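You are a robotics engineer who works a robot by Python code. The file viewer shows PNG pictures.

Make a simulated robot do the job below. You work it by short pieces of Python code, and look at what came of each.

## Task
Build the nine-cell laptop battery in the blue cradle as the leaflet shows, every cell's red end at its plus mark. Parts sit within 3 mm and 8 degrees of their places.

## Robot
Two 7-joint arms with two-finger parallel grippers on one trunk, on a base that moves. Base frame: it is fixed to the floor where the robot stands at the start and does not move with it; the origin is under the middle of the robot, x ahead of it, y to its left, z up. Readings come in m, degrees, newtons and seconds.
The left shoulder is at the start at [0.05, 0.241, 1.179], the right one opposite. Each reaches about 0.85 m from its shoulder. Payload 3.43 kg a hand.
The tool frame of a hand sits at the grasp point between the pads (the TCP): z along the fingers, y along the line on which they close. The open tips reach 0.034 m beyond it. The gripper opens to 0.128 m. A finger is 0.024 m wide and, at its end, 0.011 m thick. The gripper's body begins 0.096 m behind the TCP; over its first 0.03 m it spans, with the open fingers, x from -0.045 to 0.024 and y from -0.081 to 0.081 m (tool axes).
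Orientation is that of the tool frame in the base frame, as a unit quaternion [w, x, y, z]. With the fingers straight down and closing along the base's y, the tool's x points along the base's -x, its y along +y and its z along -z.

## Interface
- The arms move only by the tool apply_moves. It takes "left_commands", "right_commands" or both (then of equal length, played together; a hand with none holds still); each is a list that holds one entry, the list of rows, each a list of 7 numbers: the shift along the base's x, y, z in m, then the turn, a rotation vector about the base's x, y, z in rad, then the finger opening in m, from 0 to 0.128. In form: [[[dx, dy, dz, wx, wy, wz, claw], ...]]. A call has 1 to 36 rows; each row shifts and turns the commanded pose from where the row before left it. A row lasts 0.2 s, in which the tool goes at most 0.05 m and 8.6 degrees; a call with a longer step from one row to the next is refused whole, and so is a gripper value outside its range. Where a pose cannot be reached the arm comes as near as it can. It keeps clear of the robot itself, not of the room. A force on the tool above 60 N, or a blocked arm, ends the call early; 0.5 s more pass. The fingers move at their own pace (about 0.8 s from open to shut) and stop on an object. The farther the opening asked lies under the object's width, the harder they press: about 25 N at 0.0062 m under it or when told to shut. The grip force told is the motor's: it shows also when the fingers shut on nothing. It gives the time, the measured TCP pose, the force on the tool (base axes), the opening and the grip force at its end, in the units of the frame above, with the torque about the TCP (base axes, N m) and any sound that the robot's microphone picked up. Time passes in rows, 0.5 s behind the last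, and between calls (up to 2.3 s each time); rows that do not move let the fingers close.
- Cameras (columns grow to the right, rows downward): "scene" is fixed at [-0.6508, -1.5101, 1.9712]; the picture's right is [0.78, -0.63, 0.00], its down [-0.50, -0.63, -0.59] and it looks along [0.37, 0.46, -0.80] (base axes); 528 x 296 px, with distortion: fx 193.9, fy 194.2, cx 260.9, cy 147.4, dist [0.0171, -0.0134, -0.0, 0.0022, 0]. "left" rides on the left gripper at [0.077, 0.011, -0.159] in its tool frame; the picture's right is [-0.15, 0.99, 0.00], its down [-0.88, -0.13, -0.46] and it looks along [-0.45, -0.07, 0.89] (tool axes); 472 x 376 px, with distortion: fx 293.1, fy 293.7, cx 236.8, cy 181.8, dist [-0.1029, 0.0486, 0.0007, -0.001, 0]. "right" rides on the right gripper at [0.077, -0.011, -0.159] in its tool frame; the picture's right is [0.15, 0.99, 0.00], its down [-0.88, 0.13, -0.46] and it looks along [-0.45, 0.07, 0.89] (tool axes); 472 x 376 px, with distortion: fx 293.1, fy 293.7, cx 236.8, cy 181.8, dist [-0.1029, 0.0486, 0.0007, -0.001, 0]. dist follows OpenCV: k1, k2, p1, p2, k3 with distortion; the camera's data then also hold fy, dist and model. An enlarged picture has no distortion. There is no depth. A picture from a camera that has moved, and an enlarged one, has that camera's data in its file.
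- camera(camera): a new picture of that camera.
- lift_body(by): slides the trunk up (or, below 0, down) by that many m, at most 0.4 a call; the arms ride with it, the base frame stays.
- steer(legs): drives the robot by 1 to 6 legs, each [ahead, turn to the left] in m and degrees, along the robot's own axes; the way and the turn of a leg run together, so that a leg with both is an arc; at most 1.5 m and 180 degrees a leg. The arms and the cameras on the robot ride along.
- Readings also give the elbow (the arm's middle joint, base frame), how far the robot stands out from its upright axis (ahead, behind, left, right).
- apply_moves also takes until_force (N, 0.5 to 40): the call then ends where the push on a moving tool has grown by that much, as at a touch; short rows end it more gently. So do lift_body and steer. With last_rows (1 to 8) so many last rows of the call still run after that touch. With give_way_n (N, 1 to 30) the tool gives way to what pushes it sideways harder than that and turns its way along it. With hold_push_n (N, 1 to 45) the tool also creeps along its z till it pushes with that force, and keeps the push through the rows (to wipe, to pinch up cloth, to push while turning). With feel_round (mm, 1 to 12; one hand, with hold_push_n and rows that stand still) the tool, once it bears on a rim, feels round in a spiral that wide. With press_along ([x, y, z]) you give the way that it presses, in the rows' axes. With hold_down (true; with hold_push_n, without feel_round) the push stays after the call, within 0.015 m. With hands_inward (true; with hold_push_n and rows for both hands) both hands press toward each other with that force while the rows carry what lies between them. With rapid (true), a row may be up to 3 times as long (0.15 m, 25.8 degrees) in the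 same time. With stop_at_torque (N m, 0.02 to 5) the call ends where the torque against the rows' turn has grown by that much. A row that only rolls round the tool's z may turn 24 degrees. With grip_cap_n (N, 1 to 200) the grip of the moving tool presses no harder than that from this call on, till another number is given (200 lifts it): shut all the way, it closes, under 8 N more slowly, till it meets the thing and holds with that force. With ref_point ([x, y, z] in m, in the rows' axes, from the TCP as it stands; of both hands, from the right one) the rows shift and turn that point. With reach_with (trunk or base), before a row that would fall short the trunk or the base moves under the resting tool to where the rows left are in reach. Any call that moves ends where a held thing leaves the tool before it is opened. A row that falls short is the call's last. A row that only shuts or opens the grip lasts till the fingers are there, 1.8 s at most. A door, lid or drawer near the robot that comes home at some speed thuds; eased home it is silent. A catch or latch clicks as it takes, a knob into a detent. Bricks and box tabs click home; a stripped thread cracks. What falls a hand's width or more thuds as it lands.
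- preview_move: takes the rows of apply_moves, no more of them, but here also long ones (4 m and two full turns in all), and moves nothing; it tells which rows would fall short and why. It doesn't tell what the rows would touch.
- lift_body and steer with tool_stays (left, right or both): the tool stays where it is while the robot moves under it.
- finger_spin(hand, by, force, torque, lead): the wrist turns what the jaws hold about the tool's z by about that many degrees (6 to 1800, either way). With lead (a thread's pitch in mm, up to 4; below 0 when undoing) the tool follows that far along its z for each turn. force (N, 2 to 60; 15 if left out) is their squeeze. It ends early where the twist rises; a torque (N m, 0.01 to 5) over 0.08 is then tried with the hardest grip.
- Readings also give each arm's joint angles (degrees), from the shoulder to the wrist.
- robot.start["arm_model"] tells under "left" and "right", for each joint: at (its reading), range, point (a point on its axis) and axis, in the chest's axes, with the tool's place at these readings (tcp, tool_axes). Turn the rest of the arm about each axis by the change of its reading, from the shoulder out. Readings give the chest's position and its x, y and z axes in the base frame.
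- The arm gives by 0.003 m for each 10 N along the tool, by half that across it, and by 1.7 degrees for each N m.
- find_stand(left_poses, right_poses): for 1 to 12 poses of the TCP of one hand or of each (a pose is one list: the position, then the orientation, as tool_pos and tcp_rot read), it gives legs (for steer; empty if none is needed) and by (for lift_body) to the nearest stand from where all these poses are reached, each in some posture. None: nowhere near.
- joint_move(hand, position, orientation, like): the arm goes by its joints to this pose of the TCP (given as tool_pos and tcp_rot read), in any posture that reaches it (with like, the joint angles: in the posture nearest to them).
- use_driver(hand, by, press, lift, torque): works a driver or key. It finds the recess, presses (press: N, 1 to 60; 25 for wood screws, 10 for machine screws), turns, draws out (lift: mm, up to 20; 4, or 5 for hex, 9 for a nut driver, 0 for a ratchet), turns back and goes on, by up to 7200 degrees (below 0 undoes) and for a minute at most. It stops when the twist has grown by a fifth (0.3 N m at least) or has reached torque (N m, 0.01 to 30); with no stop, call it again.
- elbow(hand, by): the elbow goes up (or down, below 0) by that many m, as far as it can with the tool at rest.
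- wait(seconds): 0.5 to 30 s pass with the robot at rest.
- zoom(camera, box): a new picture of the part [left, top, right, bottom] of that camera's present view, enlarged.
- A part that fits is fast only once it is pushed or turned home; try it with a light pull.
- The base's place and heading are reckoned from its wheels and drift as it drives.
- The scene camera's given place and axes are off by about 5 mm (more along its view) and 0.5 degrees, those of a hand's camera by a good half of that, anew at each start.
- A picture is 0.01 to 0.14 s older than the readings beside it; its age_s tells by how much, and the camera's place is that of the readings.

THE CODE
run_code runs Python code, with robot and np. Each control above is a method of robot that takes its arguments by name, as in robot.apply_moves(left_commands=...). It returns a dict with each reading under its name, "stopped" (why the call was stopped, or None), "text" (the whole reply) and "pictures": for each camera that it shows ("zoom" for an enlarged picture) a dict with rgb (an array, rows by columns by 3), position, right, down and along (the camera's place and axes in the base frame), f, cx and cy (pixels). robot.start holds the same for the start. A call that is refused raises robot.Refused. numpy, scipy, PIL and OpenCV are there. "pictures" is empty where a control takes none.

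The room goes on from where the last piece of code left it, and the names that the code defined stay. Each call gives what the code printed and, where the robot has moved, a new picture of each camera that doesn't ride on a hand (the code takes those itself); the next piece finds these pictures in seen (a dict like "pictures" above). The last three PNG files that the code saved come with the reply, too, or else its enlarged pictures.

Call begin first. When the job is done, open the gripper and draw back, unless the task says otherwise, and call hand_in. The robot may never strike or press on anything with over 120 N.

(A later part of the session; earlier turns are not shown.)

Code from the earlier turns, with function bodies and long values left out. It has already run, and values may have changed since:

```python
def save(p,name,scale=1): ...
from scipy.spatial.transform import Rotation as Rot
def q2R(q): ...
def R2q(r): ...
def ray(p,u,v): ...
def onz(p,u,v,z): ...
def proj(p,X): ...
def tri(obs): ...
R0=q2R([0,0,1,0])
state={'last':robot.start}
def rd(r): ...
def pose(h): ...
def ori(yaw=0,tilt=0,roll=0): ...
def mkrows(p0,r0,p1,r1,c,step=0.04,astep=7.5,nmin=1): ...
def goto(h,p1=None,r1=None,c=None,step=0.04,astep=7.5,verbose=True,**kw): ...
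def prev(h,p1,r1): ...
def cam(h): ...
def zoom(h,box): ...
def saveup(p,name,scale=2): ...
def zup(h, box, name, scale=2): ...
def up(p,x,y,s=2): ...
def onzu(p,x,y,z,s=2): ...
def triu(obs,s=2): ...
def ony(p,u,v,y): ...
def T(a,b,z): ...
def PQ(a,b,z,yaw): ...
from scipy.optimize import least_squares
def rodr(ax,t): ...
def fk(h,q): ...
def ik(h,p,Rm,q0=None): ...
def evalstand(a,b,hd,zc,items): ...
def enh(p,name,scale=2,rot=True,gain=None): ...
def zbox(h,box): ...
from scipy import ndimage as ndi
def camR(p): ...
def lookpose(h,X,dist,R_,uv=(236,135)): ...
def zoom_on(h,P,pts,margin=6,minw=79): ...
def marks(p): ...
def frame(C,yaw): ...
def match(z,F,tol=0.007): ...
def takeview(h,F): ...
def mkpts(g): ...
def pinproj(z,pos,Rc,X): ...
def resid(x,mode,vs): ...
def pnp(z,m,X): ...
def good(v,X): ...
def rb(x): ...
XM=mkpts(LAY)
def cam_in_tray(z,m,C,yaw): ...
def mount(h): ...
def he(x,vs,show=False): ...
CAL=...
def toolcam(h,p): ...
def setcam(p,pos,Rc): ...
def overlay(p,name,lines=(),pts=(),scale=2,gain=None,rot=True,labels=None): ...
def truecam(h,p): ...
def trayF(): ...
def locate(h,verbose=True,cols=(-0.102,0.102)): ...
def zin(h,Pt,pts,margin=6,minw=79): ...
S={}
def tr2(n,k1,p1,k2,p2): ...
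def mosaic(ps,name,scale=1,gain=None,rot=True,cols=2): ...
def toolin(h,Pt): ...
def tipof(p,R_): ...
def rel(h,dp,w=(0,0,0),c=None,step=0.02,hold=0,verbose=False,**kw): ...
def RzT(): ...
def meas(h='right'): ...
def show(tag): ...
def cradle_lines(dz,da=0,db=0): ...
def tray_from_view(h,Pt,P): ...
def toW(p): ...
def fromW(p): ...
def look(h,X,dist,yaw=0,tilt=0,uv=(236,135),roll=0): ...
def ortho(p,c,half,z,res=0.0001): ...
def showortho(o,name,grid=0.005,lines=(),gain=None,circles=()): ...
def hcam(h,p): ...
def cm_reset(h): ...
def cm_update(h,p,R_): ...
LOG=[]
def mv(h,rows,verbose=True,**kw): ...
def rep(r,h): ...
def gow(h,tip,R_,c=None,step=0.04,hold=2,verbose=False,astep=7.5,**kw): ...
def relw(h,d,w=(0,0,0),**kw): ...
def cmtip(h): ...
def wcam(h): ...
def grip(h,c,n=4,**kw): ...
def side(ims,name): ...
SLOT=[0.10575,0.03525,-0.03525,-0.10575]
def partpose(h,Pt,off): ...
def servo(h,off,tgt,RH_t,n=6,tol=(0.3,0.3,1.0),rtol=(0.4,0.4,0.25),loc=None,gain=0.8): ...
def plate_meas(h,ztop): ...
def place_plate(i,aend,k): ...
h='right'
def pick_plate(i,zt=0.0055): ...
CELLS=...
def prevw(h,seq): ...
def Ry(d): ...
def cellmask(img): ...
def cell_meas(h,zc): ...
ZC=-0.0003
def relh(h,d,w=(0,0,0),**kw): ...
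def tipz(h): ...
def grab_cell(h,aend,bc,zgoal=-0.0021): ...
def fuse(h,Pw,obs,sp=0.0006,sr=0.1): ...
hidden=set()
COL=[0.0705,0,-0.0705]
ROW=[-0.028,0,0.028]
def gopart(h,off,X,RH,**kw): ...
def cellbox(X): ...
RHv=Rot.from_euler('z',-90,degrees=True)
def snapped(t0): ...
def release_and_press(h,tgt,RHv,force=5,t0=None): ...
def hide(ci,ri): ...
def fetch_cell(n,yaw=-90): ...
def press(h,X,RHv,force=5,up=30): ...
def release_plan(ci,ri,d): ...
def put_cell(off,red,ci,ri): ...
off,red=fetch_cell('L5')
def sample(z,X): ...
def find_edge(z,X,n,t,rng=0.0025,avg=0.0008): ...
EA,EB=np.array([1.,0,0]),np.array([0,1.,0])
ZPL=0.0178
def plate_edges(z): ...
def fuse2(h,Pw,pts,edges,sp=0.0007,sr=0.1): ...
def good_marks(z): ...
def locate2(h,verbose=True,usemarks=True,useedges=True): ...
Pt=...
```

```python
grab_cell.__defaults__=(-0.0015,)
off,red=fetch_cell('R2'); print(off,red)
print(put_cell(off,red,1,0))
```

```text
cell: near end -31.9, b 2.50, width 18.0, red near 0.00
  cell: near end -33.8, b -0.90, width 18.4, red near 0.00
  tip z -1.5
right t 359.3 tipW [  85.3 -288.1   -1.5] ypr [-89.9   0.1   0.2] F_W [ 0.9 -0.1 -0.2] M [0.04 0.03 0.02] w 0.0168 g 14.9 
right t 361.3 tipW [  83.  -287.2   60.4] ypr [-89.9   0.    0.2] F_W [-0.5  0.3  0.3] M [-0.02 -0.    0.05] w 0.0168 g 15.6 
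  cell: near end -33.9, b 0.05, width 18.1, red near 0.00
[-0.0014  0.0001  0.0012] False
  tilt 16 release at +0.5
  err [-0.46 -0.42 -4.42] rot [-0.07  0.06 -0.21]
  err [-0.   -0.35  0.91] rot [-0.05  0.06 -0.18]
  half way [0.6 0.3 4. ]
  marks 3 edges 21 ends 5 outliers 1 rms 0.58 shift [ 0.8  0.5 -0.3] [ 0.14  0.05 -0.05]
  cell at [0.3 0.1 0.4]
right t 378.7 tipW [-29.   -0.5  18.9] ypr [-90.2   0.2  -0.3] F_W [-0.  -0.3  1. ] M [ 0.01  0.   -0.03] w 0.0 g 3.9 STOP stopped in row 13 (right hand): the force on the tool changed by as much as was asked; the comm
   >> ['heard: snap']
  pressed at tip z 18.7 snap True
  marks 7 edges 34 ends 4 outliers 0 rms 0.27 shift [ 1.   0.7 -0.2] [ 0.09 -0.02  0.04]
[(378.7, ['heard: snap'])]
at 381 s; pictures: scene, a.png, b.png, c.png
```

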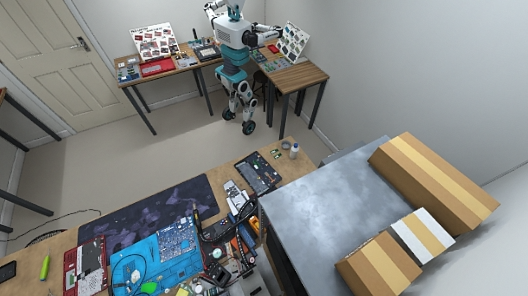

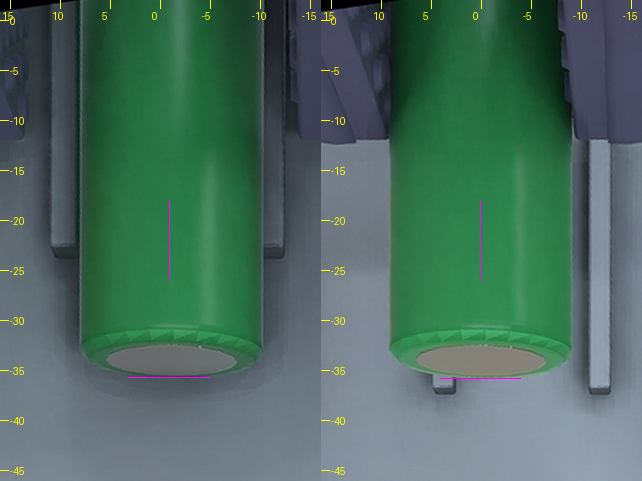

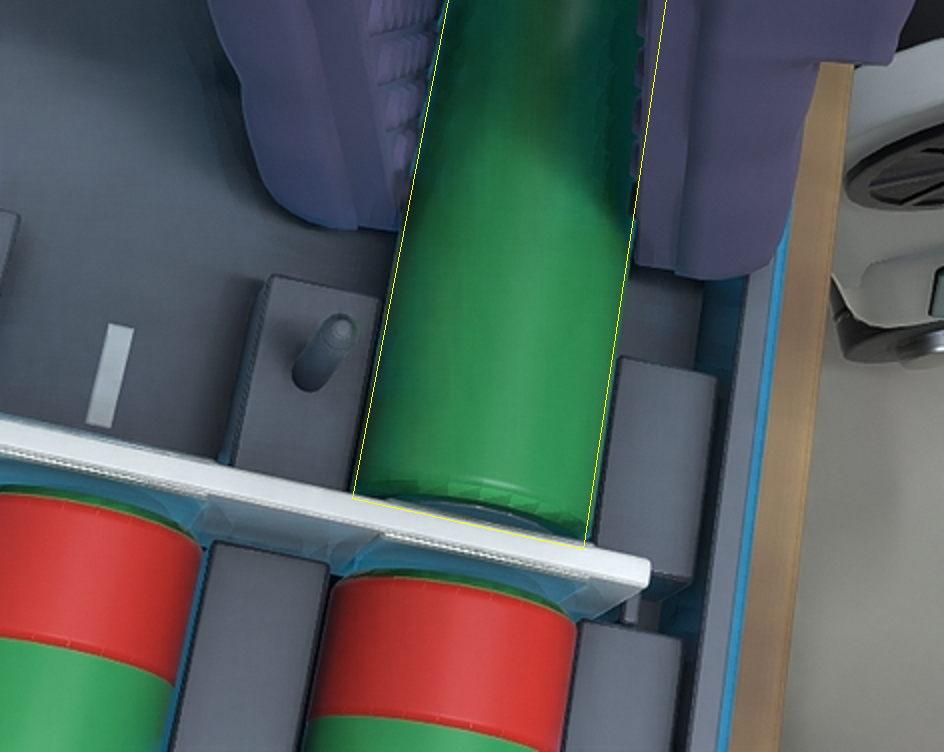

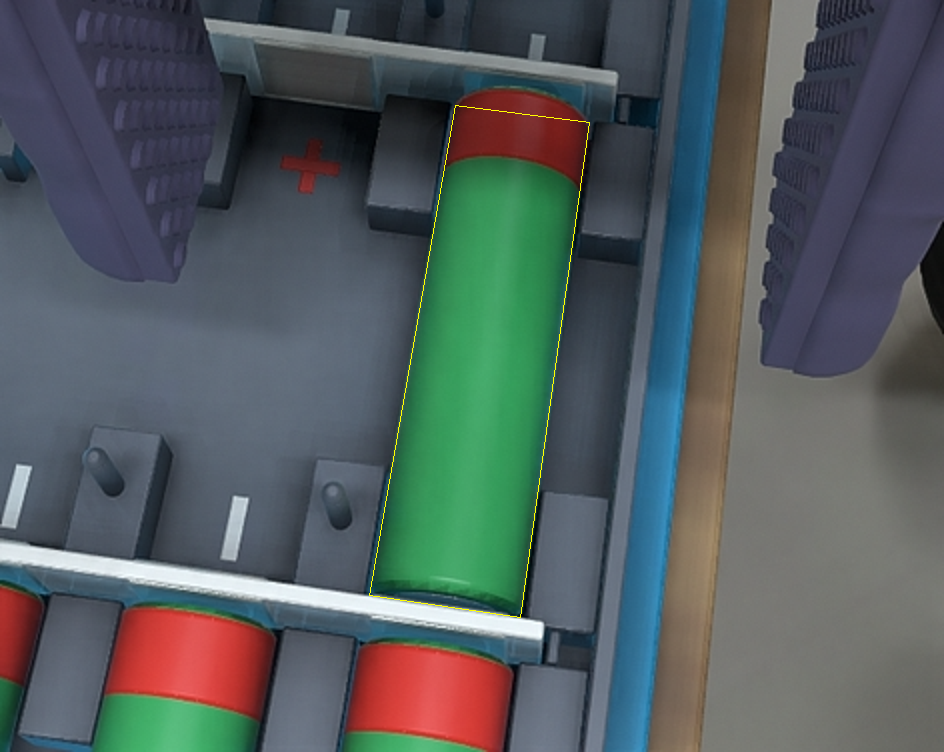

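```python
_rp=release_plan
def release_plan(ci,ri,d):
    t,hh=_rp(ci,ri,d); return t,hh+(0.8 if ri else 0.3)
off,red=fetch_cell('R3'); print(off,red)
print(put_cell(off,red,1,1))
```

```text
cell: near end -34.7, b 0.15, width 18.1, red near 0.00
  cell: near end -32.0, b -0.80, width 18.1, red near 0.00
  tip z -0.8
right t 390.8 tipW [  46.6 -285.6   -0.7] ypr [-90.1  -0.2   0.3] F_W [ 0.3 -1.1 -0.3] M [-0.01 -0.   -0.01] w 0.0171 g 14.2 
right t 392.9 tipW [  46.3 -284.4   59.6] ypr [-90.1  -0.3   0.2] F_W [-0.3 -0.1 -0.5] M [-0.    0.02  0.01] w 0.0171 g 14.1 
  cell: near end -31.7, b 0.15, width 18.4, red near 0.00
[0.0008 0.0002 0.0005] False
  tilt 19 release at +1.3
  err [-1.48  0.35 -3.13] rot [-0.1   0.06 -0.24]
  err [-0.51 -0.1   0.29] rot [-0.11  0.04 -0.2 ]
  half way [1.1 0.2 4.7]
  marks 0 edges 24 ends 4 outliers 0 rms 0.16 shift [0.1 0.1 0.5] [ 0.02  0.01 -0.01]
  cell at [-0.1  0.5  0.2]
right t 410.4 tipW [-0.2  0.5 18.6] ypr [-89.9   0.    0. ] F_W [ 0.2 -0.8  0.4] M [ 0.02  0.   -0.03] w 0.0001 g 0.6 STOP stopped in row 12 (right hand): the force on the tool changed by as much as was asked; the comm
   >> ['heard: snap']
  pressed at tip z 18.4 snap True
  marks 5 edges 36 ends 6 outliers 0 rms 0.23 shift [0.1 1.1 0.1] [ 0.1   0.01 -0.02]
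[(410.4, ['heard: snap'])]
at 413 s; pictures: scene, a.png, b.png, c.png
```

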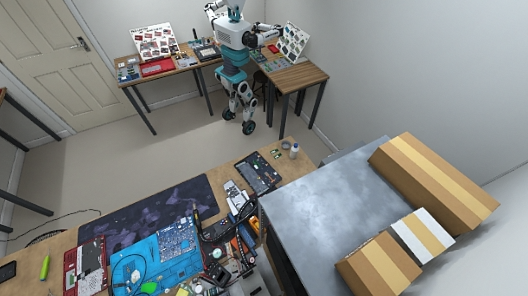

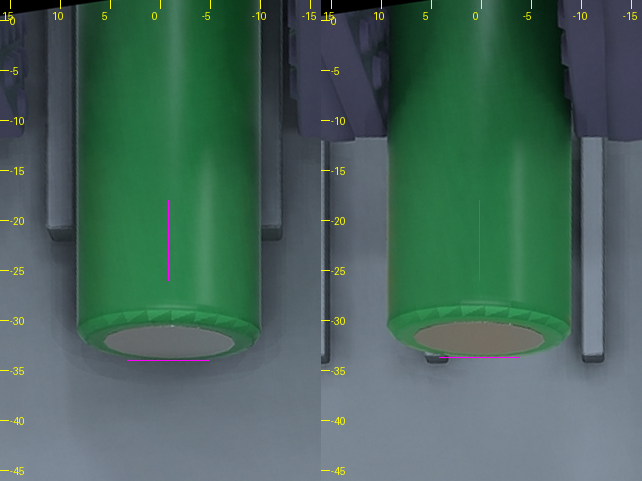

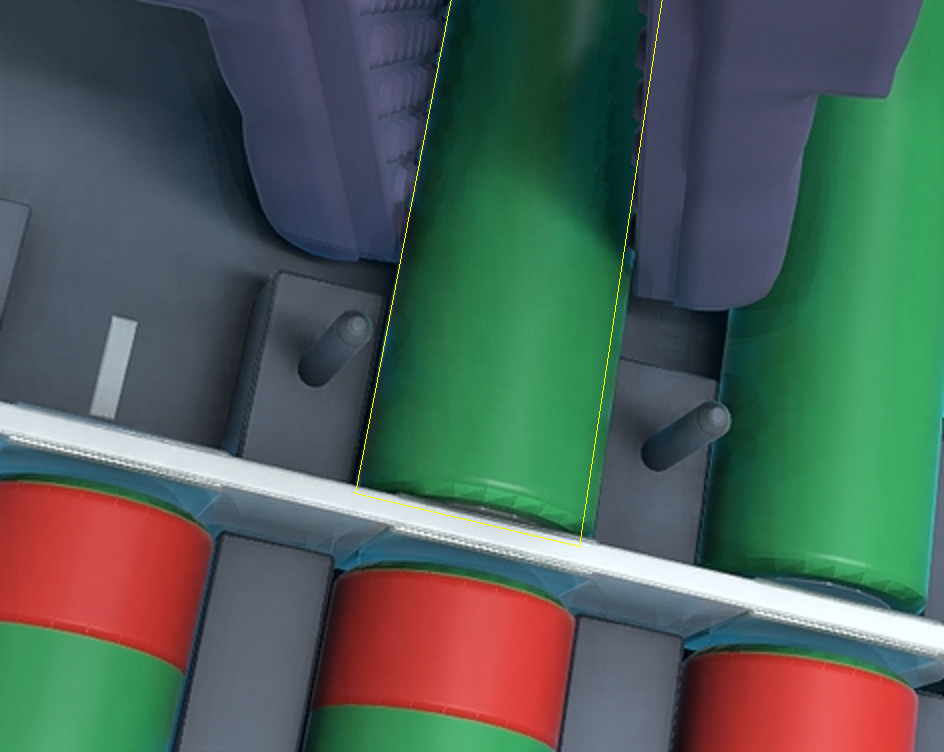

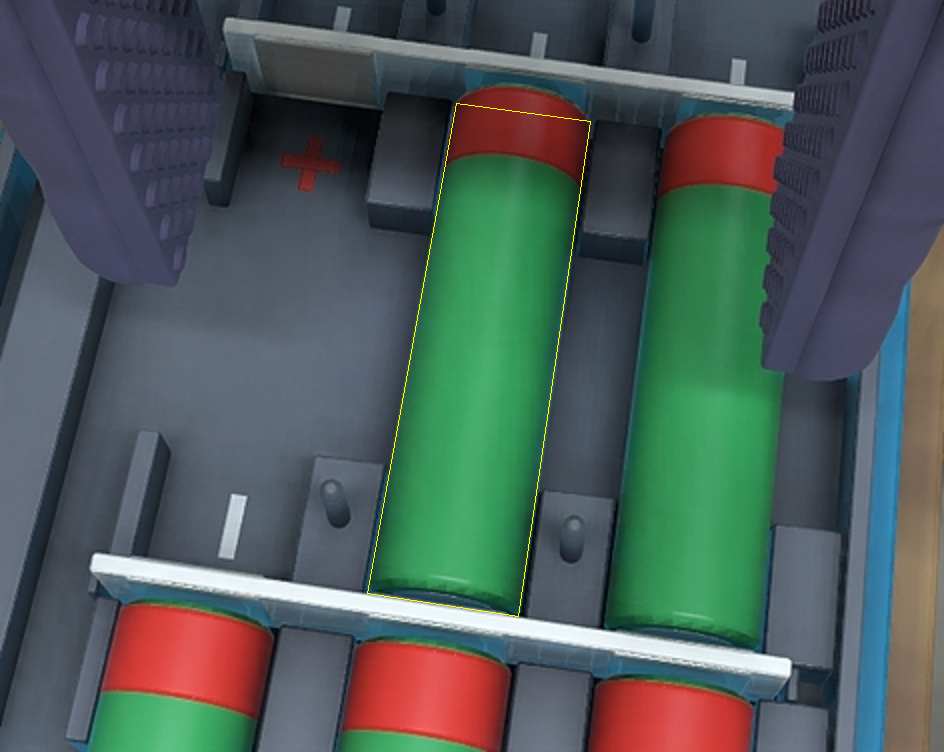

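```python
def fetch_flipped(n,via,yaw):
    a,b,s=CELLS[n]
    t=cmtip(h)
    if t[2]<0.055: relw(h,(0,0,(0.06-t[2])*1000),step=0.02)
    gow(h,(max(a,0.03),b,0.06),ori(via),c=0.026,step=0.03,hold=0)
    off,red=fetch_cell(n,yaw)
    print(state['last']['right_joint angles'])
    gow(h,(max(a,0.03),b+0.04,0.062),ori(via),step=0.02,hold=0,astep=6)
    gow(h,(0.03,-0.11,0.062),ori(-90),step=0.02,astep=6)
    aend,bc,red,im=cell_meas(h,off[2])
    return np.array([aend+0.0325,bc,off[2]]),red
off,red=fetch_flipped('L4',0,90); print(off,red)
saveup(cam(h),'b.png')
```

```text
cell: near end -28.3, b -1.00, width 18.4, red near 0.00
  cell: near end -33.0, b 0.10, width 19.2, red near 0.00
  tip z -1.0
right t 425.7 tipW [   9.9 -197.    -0.9] ypr [90.1 -0.1  0.1] F_W [-0.6  0.2 -0.3] M [ 0.   -0.01 -0.04] w 0.0173 g 13.5 
right t 427.8 tipW [  10.3 -198.7   59.9] ypr [89.8 -0.1  0.2] F_W [-0.2  0.4  0.1] M [-0.01  0.02  0.02] w 0.0173 g 13.6 
  cell: near end -33.3, b 0.00, width 18.2, red near 0.00
[95.8, 48.7, -103.7, 132.4, -93.4, 80.4, -166.8]
  cell: near end -29.9, b 0.20, width 18.1, red near 0.00
[0.0026 0.0002 0.0007] False
at 435 s; pictures: scene, a.png, b.png
```

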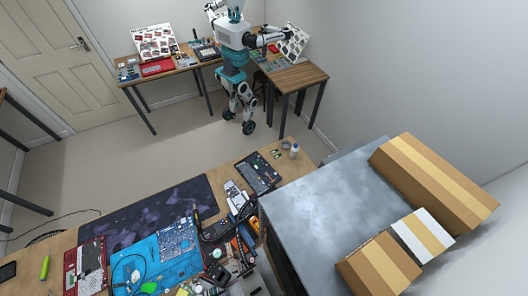

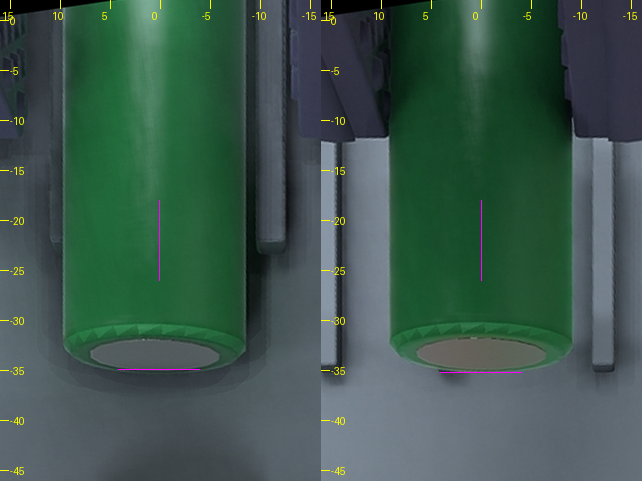

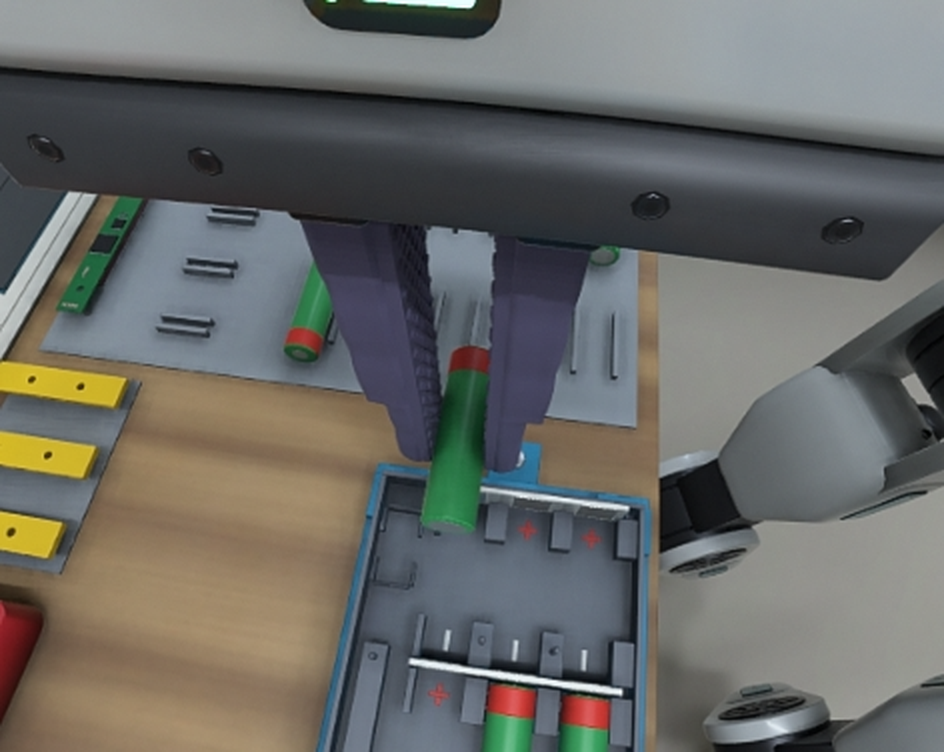

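```python
aend,bc,red,im=cell_meas(h,off[2]); side([im],'a.png')
```

```text
cell: near end -29.9, b 0.20, width 18.1, red near 0.00
at 435 s; pictures: a.png
```

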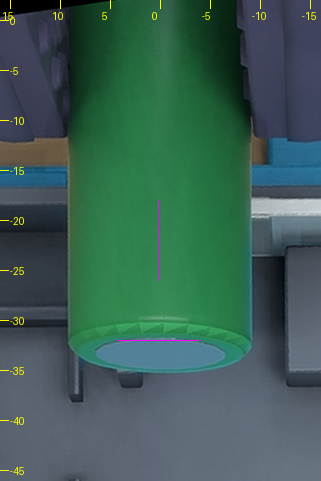

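```python
off[0]=-0.0008
print(put_cell(off,red,1,2))
```

```text
tilt 18 release at +2.2
  err [-0.74 -0.11 -2.85] rot [-0.07 -0.09  0.1 ]
  err [ 0.01 -0.54 -0.11] rot [-0.07 -0.1   0.15]
  half way [-0.1 -0.2  5.8]
  marks 1 edges 26 ends 4 outliers 0 rms 0.19 shift [1.  0.6 0.3] [ 0.06  0.08 -0.01]
  cell at [0.4 0.3 2.6]
right t 451.2 tipW [28.  -1.  18.8] ypr [-90.2   0.2  -0. ] F_W [ 0.3  0.3 -0.3] M [0.   0.   0.02] w 0.0 g 19.2 STOP stopped in row 13 (right hand): the force on the tool changed by as much as was asked; the comm
   >> ['heard: snap']
  pressed at tip z 19.2 snap True
  marks 2 edges 29 ends 7 outliers 0 rms 0.2 shift [0.8 0.1 0.2] [ 0.13  0.01 -0.01]
[(451.2, ['heard: snap'])]
at 454 s; pictures: scene, b.png, c.png
```

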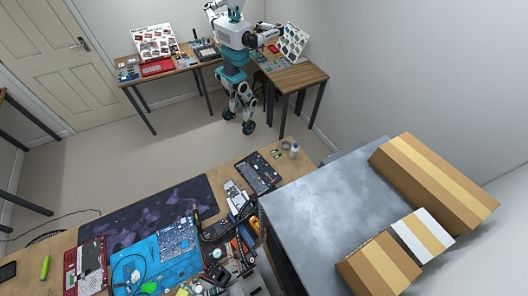

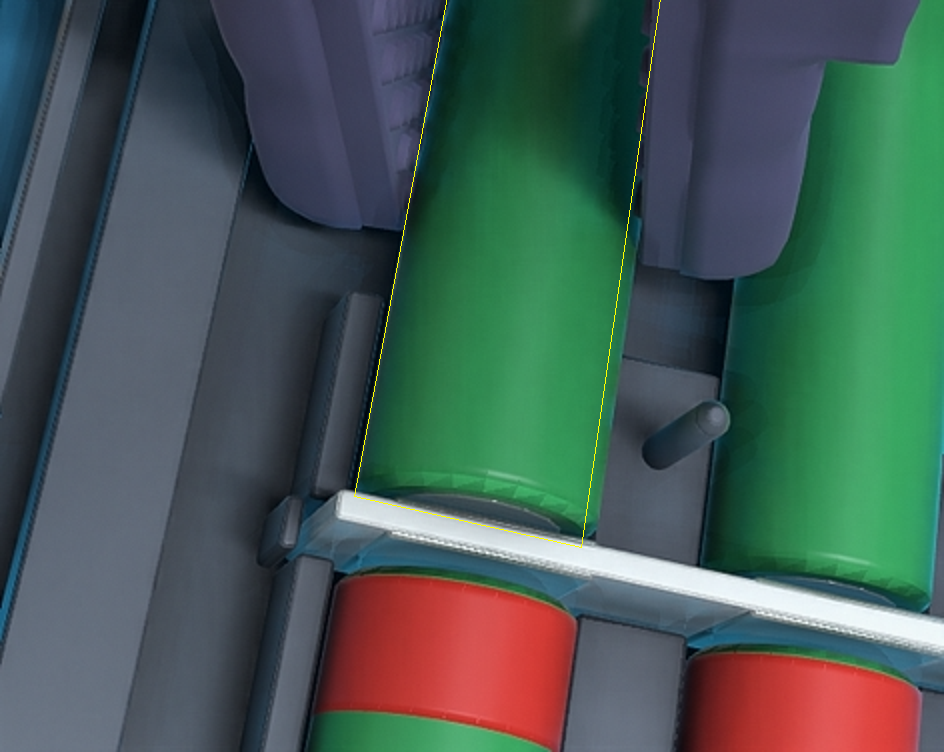

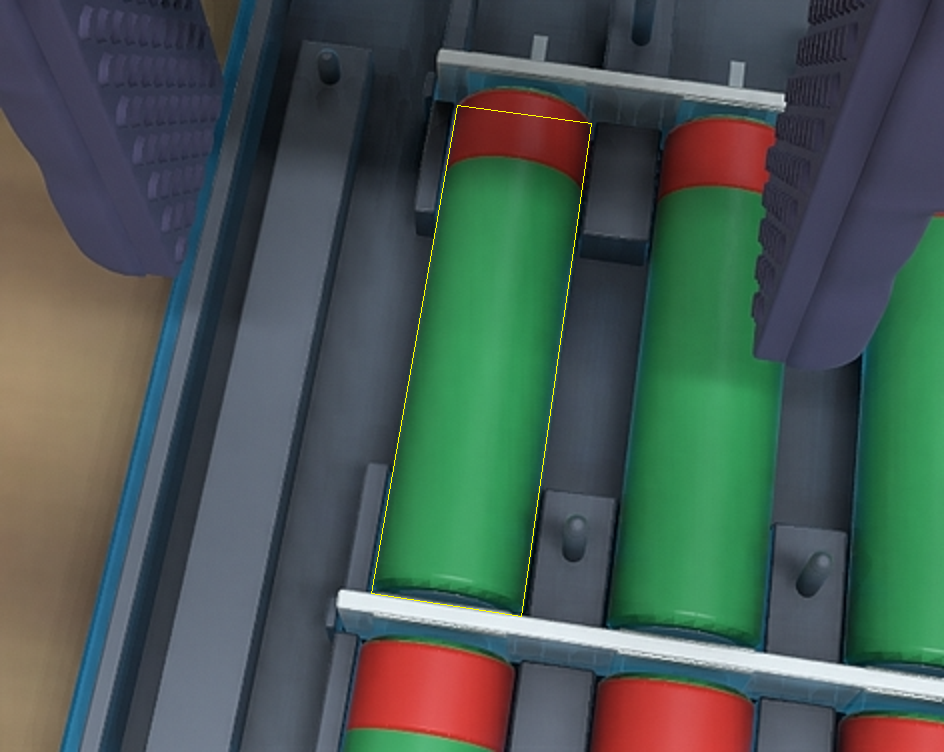

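```python
def fetch_flipped(n,via,yaw):
    a,b,s=CELLS[n]
    t=cmtip(h)
    if t[2]<0.055: relw(h,(0,0,(0.06-t[2])*1000),step=0.02)
    txt=prevw(h,[((max(a,0.04),b,0.06),ori(via)),((a,b,0.06),ori(yaw)),((a,b,-0.002),ori(yaw))]); print(txt)
    if 'every row' not in txt: raise Exception('reach')
    gow(h,(max(a,0.04),b,0.06),ori(via),c=0.026,step=0.03,hold=0)
    off,red=fetch_cell(n,yaw)
    print(state['last']['right_joint angles'])
    gow(h,(max(a,0.04),b+0.04,0.062),ori(via),step=0.02,hold=0,astep=6)
    gow(h,(0.03,-0.11,0.062),ori(-90),step=0.02,astep=6)
    return off,red
off,red=fetch_flipped('L1',-180,-270); print(off,red)
print(put_cell(off,red,2,0))
```

```text
every row is in reach
  cell: near end -31.7, b -2.20, width 19.2, red near 0.00
  cell: near end -31.7, b -0.15, width 19.7, red near 0.00
  tip z -3.1
  cell: near end -31.5, b -0.05, width 19.8, red near 0.00
  tip z -1.2
right t 467.3 tipW [ 123.  -199.6   -1.4] ypr [89.8 -0.2  0.3] F_W [-2.4  0.8  0.4] M [-0.01  0.11  0.03] w 0.0168 g 14.5 
right t 469.4 tipW [ 121.4 -199.1   56.7] ypr [89.8 -0.1  0.1] F_W [ 1.1  0.  -1.3] M [0.01 0.03 0.05] w 0.0168 g 14.2 
  cell: near end -31.6, b 0.15, width 18.1, red near 0.00
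[91.6, 48.3, -99.6, 110.2, -91.8, 81.6, 171.8]
[0.0009 0.0002 0.0009] False
  tilt 15 release at +0.8
  err [-1.02 -0.61 -3.33] rot [-0.19  0.12  0.11]
  err [-0.47  0.42 -0.27] rot [-0.19  0.11  0.17]
  half way [1.2 0.1 4.2]
  marks 4 edges 23 ends 4 outliers 1 rms 0.83 shift [ 1.1  0.4 -0.3] [ 0.2   0.1  -0.21]
  cell at [-0.4 -0.4  0.3]
right t 491.3 tipW [-27.5 -69.6  18.3] ypr [-89.9   0.    0. ] F_W [ 0.1 -0.3  0.2] M [ 0.01 -0.01  0.  ] w 0.0 g 4.3 STOP stopped in row 11 (right hand): the force on the tool changed by as much as was asked; the comm
   >> ['heard: snap']
  pressed at tip z 18.7 snap True
  marks 1 edges 34 ends 4 outliers 0 rms 0.14 shift [0.3 1.  0.5] [-0.01 -0.02  0.03]
[(491.3, ['heard: snap'])]
at 494 s; pictures: scene, a.png, b.png, c.png
```

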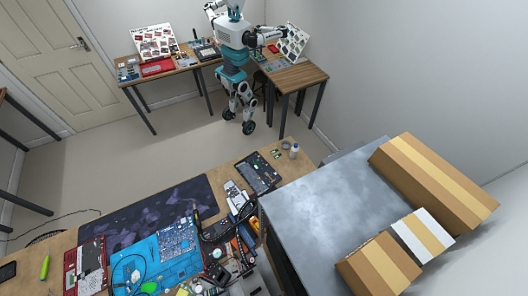

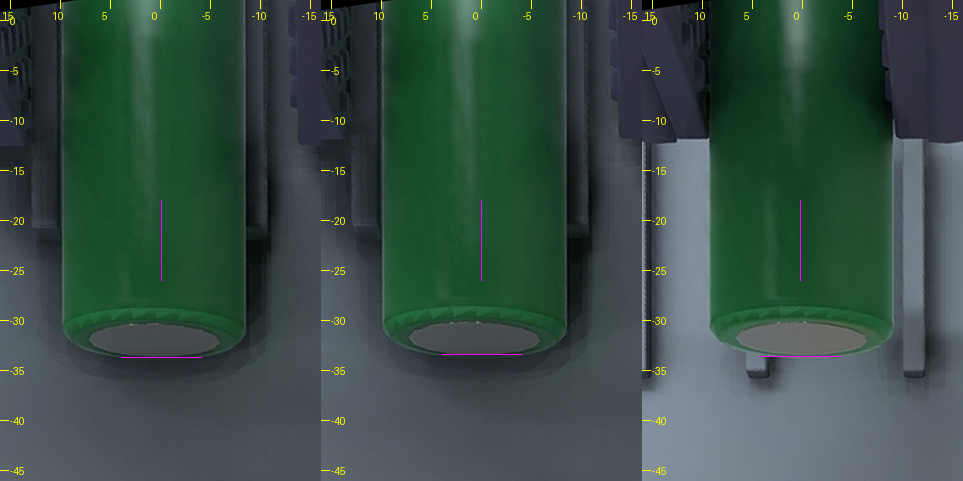

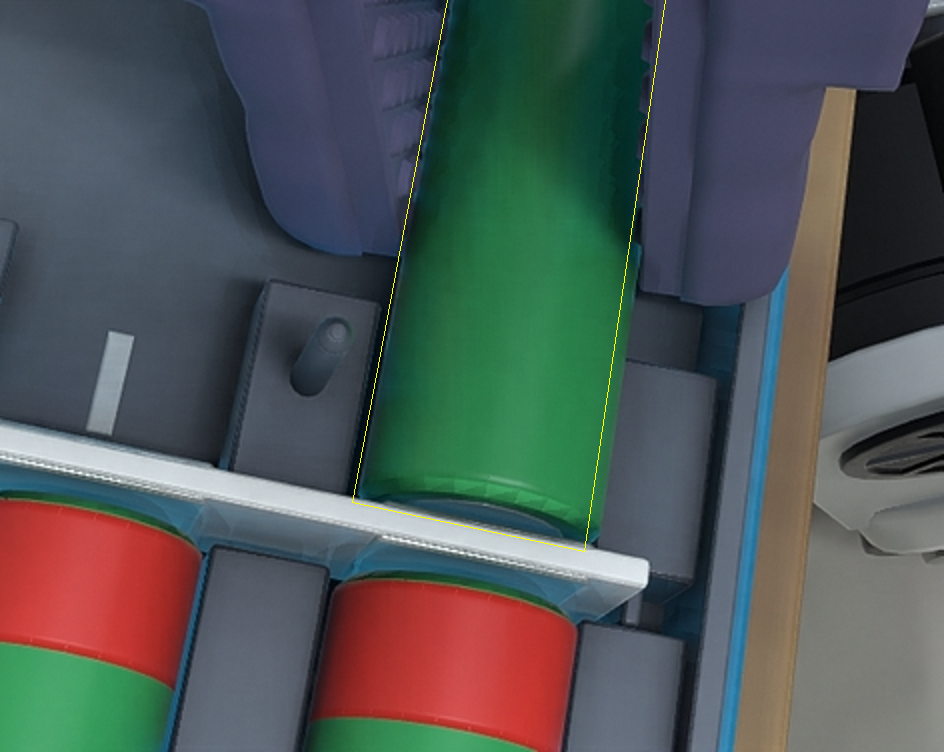

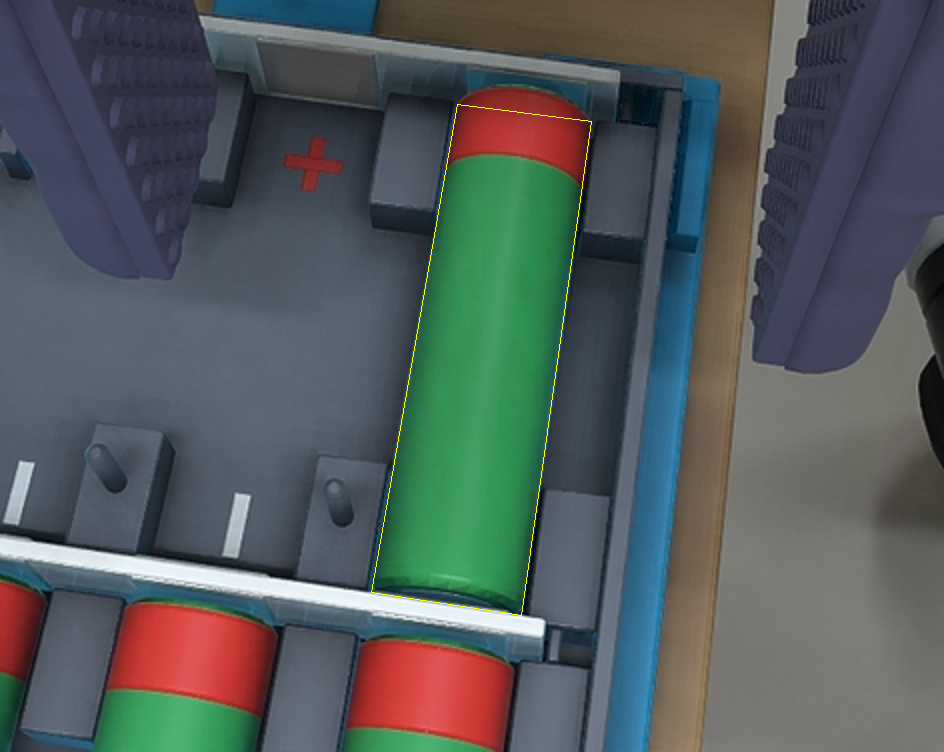

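```python
grip(h,0.128,3,verbose=False)
SK=np.array([0.0548,-0.0775,0.002])
look(h,SK,0.26,-90,-12); Pt=locate2(h); S['K1']=zin(h,Pt,[SK+[0.016,0.025,0],SK+[-0.02,-0.025,0]]); 
im1=showortho(ortho(S['K1'],SK,(0.018,0.028),0.0045,0.00006),'a.png',gain=(10,170))
look(h,SK,0.26,0,0); Pt=locate2(h); S['K2']=zin(h,Pt,[SK+[0.016,0.025,0],SK+[-0.02,-0.025,0]]); 
im1=showortho(ortho(S['K2'],SK,(0.018,0.028),0.0045,0.00006),'b.png',gain=(10,170))
print(S['K1']['position'],S['K2']['position'])
enh(S['K2'],'c.png',gain=(10,170))
```

```text
marks 2 edges 22 ends 1 outliers 0 rms 0.08 shift [0.9 0.8 0.2] [-0.01  0.05 -0.08]
  marks 2 edges 48 ends 11 outliers 0 rms 0.15 shift [-0.2  0.4  0. ] [ 0.01 -0.21  0.19]
[ 0.0437 -0.0494  0.2594] [-0.0257 -0.0914  0.2485]
at 500 s; pictures: scene, a.png, b.png, c.png
```

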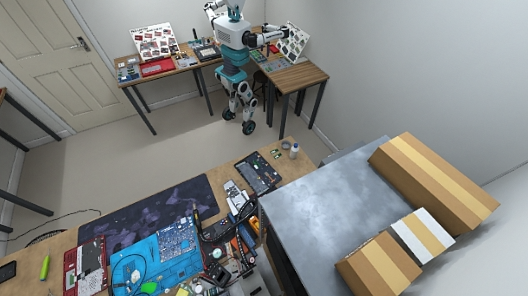

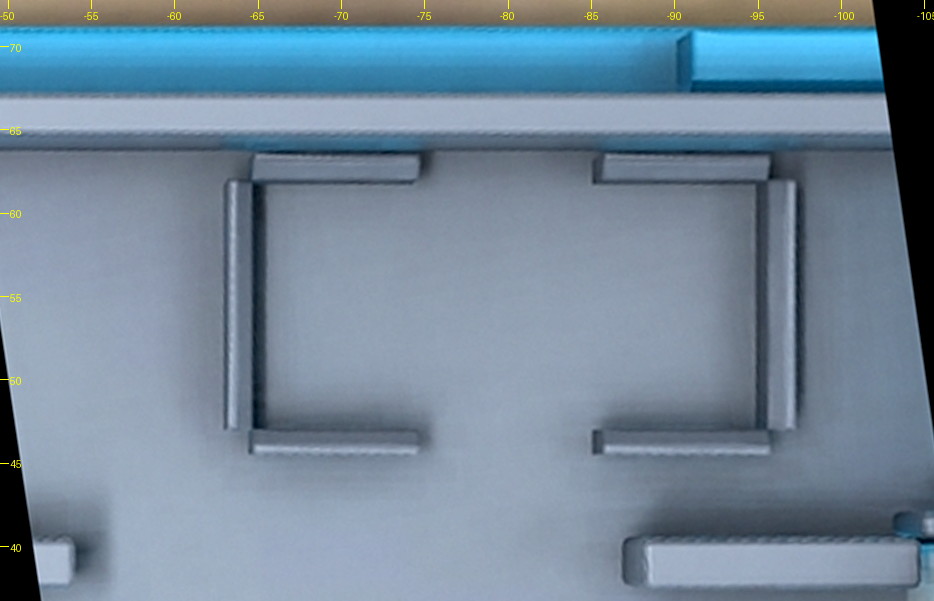

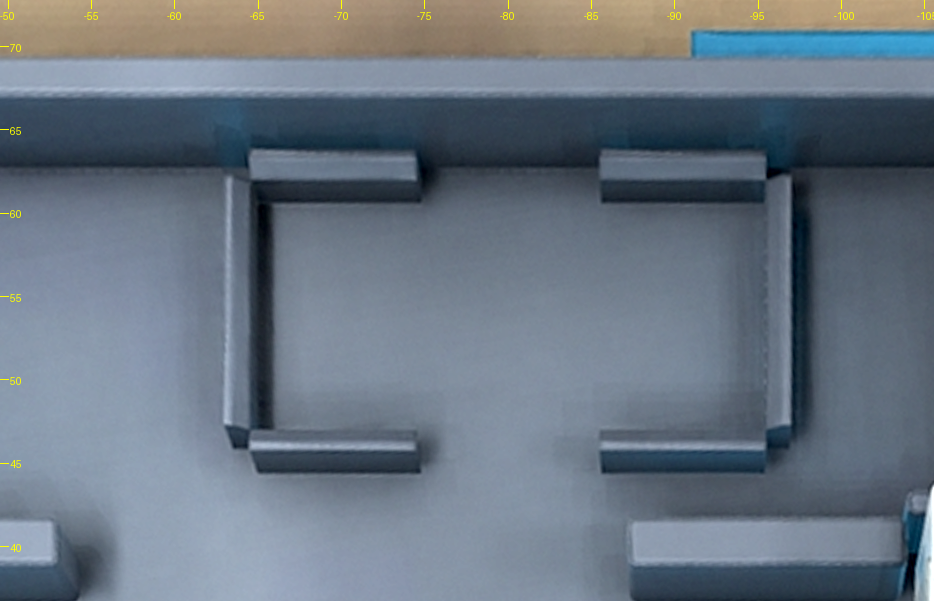

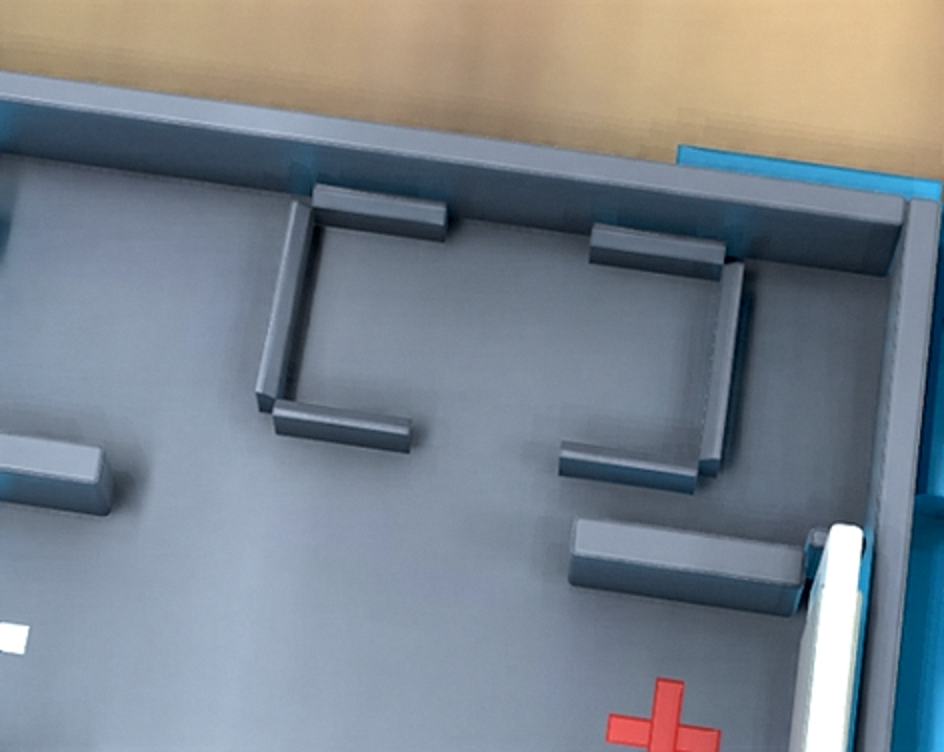

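```python
gow(h,(0.04,-0.10,0.06),ori(-90),c=0.026)
print(state['last']['trunk travel left (down, up)'],state['last']['chest position'])
r=rd(robot.lift_body(by=0.04)); cm_reset('right'); cm_reset('left'); print(r['trunk travel left (down, up)'],r['chest position'],r['stopped'])
gow(h,(0.04,-0.12,0.06),ori(-90)); wcam(h)
a,b,s=CELLS['R5']; print(prevw(h,[((a,b,0.06),ori(-90)),((a,b,-0.002),ori(-90))]))
print(prevw(h,[((a,b,0.035),ori(-90)),((a,b,-0.002),ori(-90))]))
off,red=fetch_flipped('R4',0,90); print(off,red)
print(put_cell(off,red,2,1))
```

```text
[-0.35, 0.051] [0.2895, 0.1124, 1.1747]
[-0.385, 0.016] [0.2897, 0.1128, 1.2097] None
right hand would fall short: row 1 (row 1: joint 4 at its end (1 is at the shoulder); short by 0.009 m and 0.0 degrees; another posture of the arm reaches the last pose; with reach_with the robot looks for a place from which the rows are in reach)
every row is in reach
every row is in reach
  cell: near end -30.7, b -0.70, width 18.4, red near 0.00
  cell: near end -32.7, b -0.05, width 18.4, red near 0.00
  tip z -1.8
right t 516.4 tipW [  10.4 -283.7   -1.4] ypr [89.8 -0.2 -0.3] F_W [-0.4  0.7  0.7] M [-0.01 -0.01 -0.01] w 0.017 g 16.3 
right t 518.5 tipW [   9.1 -284.3   57.6] ypr [89.8  0.1 -0.2] F_W [ 0.8  0.1 -0.2] M [0.03 0.02 0.  ] w 0.017 g 16.7 
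  cell: near end -33.2, b 0.05, width 18.2, red near 0.00
[122.3, 54.9, -146.0, 138.5, -99.7, 57.9, -172.6]
[-0.0007  0.0001  0.0015] False
  tilt 20 release at +2.2
  err [ 0.06 -1.43 -2.59] rot [-0.28  0.11 -0.21]
  err [-0.34  0.39 -0.02] rot [-0.15  0.11 -0.11]
  half way [ 0.5 -0.3  5.3]
  marks 1 edges 19 ends 3 outliers 1 rms 0.37 shift [ 0.4 -0.2 -0.2] [ 0.08  0.02 -0.02]
  cell at [-0.1 -0.2  2.9]
right t 540.2 tipW [ -1.4 -70.   18.6] ypr [-89.8   0.1  -0.2] F_W [-0.1 -0.2  0.5] M [-0.    0.01 -0.03] w 0.0 g 4.8 STOP stopped in row 12 (right hand): the force on the tool changed by as much as was asked; the comm
   >> ['heard: snap']
  pressed at tip z 19.1 snap True
  marks 1 edges 29 ends 6 outliers 0 rms 0.2 shift [ 0.4  0.2 -0.2] [ 0.05 -0.02  0.04]
[(540.2, ['heard: snap'])]
at 543 s; pictures: scene, a.png, b.png, c.png
```

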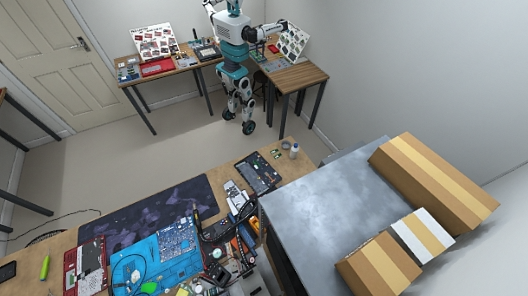

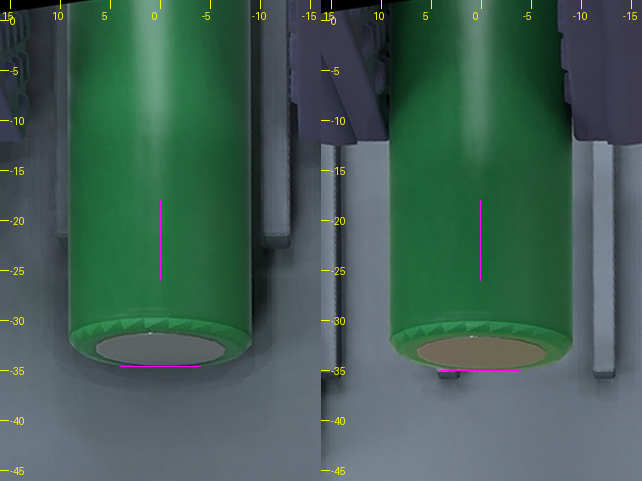

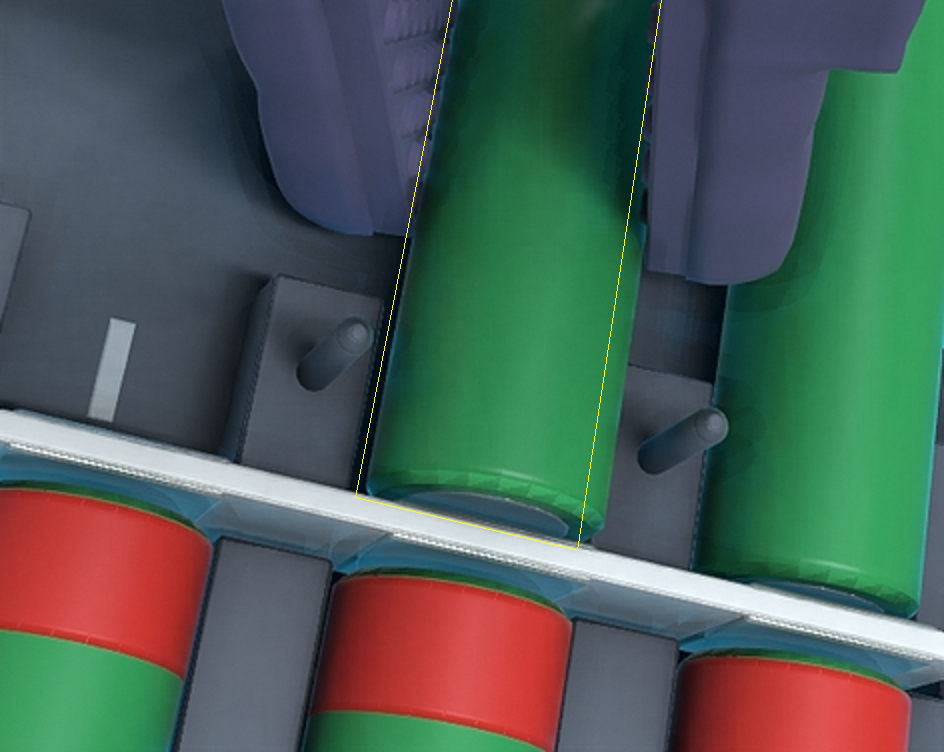

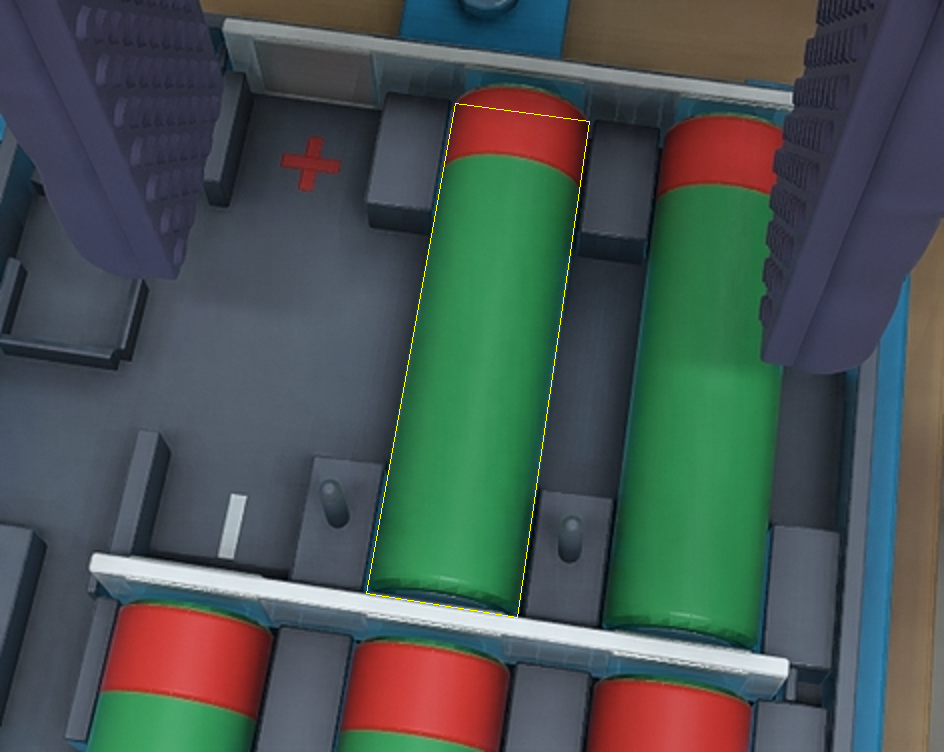

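```python
a,b,s=CELLS['R5']
print(state['last']['right_joint angles'],state['last']['chest position'])
txt=prevw(h,[((a+0.05,b,0.055),ori(-90)),((a,b,0.02),ori(-90)),((a,b,-0.002),ori(-90))]); print(txt)
assert 'every row' in txt
gow(h,(a+0.05,b,0.055),ori(-90),c=0.026,step=0.03,hold=0)
gow(h,(a,b,0.02),ori(-90),step=0.012,hold=0)
gow(h,(a,b,0.013),ori(-90),step=0.005,verbose=True); tz=tipz(h)
aend,bc,red,im=cell_meas(h,ZC-tz); ims=[im]
assert abs(bc)<0.004 and abs(aend+0.0325)<0.005
zgoal=-0.0015
relh(h,((aend+0.0325)*1000*0.8,bc*1000*0.9,0),hold=1)
relw(h,(0,0,(zgoal-cmtip(h)[2])*1000),step=0.003,hold=2)
for it in range(4):
    tz=tipz(h); aend,bc,red,im=cell_meas(h,ZC-tz); ims.append(im); print('  tip z %.1f'%(tz*1000))
    if abs(bc)<0.0009 and abs(aend+0.0325)<0.0015 and abs(tz-zgoal)<0.0008: break
    relh(h,((aend+0.0325)*1000*0.6,bc*1000*0.6,(zgoal-tz)*600),hold=2)
grip(h,0.021,2,verbose=False); r=grip(h,0.010,4,grip_cap_n=18)
relw(h,(0,0,20),step=0.004); relw(h,(50,0,40),step=0.014,hold=2,verbose=True)
aend,bc,red,im=cell_meas(h,ZC-tz); ims.append(im); side(ims,'a.png')
off=np.array([aend+0.0325,bc,ZC-tz]); print(off,red)
```

```text
[93.1, 19.6, -110.4, 112.2, -94.9, 71.0, 22.4] [0.2884, 0.1128, 1.2193]
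every row is in reach
right t 547.0 tipW [ -27.9 -285.5   13. ] ypr [-90.1  -0.   -0.2] F_W [-0.5 -0.2  0.1] M [-0.02  0.03  0.03] w 0.0262 g 0.0 
  cell: near end -33.3, b 0.90, width 18.4, red near 0.00
  cell: near end -32.1, b -0.60, width 18.2, red near 0.00
  tip z -1.6
right t 551.8 tipW [ -25.3 -285.3   -1.6] ypr [-90.1  -0.1   0.2] F_W [-0.2 -0.   0.1] M [0.01 0.   0.  ] w 0.0173 g 13.6 
right t 554.9 tipW [  22.9 -283.4   58.4] ypr [-90.1  -0.1   0.2] F_W [-0.1 -0.4 -0.6] M [-0.01  0.02  0.04] w 0.0173 g 13.1 
  cell: near end -31.9, b 0.10, width 18.2, red near 0.00
[0.0006 0.0001 0.0013] False
at 555 s; pictures: scene, a.png
```

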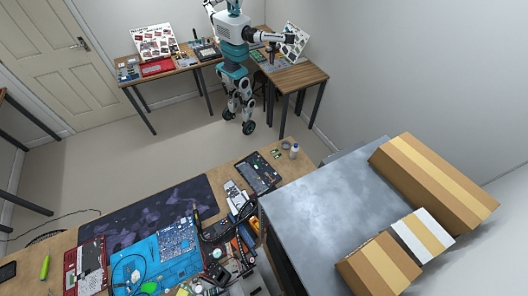

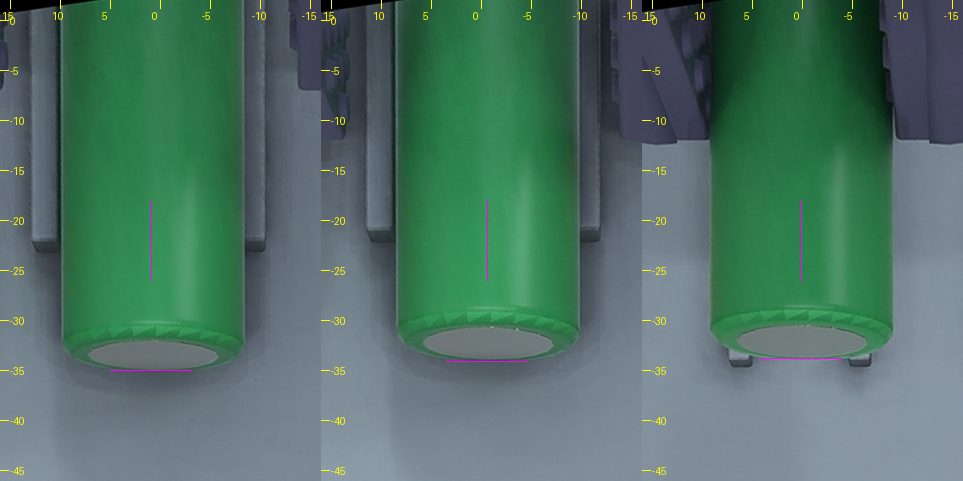

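```python
print(put_cell(off,red,2,2))
```

```text
tilt 14 release at +4.4
  err [ 0.12  0.13 -1.72] rot [ 0.07 -0.1   0.06]
  err [-0.18  0.36 -1.05] rot [ 0.08 -0.11  0.1 ]
  half way [-0.   0.7  7.9]
  marks 0 edges 21 ends 3 outliers 0 rms 0.14 shift [ 1.2 -0.6  0.5] [0.01 0.02 0.05]
  cell at [0.3 0.3 4. ]
right t 571.7 tipW [ 26.9 -71.6  17.6] ypr [-90.3  -0.2   0.1] F_W [-0.9  0.   0. ] M [-0.    0.01 -0.02] w 0.0007 g 0.0 STOP stopped in row 11 (right hand): the force on the tool changed by as much as was asked; the comm
   >> ['heard: snap']
  pressed at tip z 17.7 snap True
  marks 0 edges 20 ends 4 outliers 0 rms 0.21 shift [-0.1  0.4  0.2] [ 0.03  0.   -0.02]
[(571.7, ['heard: snap'])]
at 574 s; pictures: scene, b.png, c.png
```

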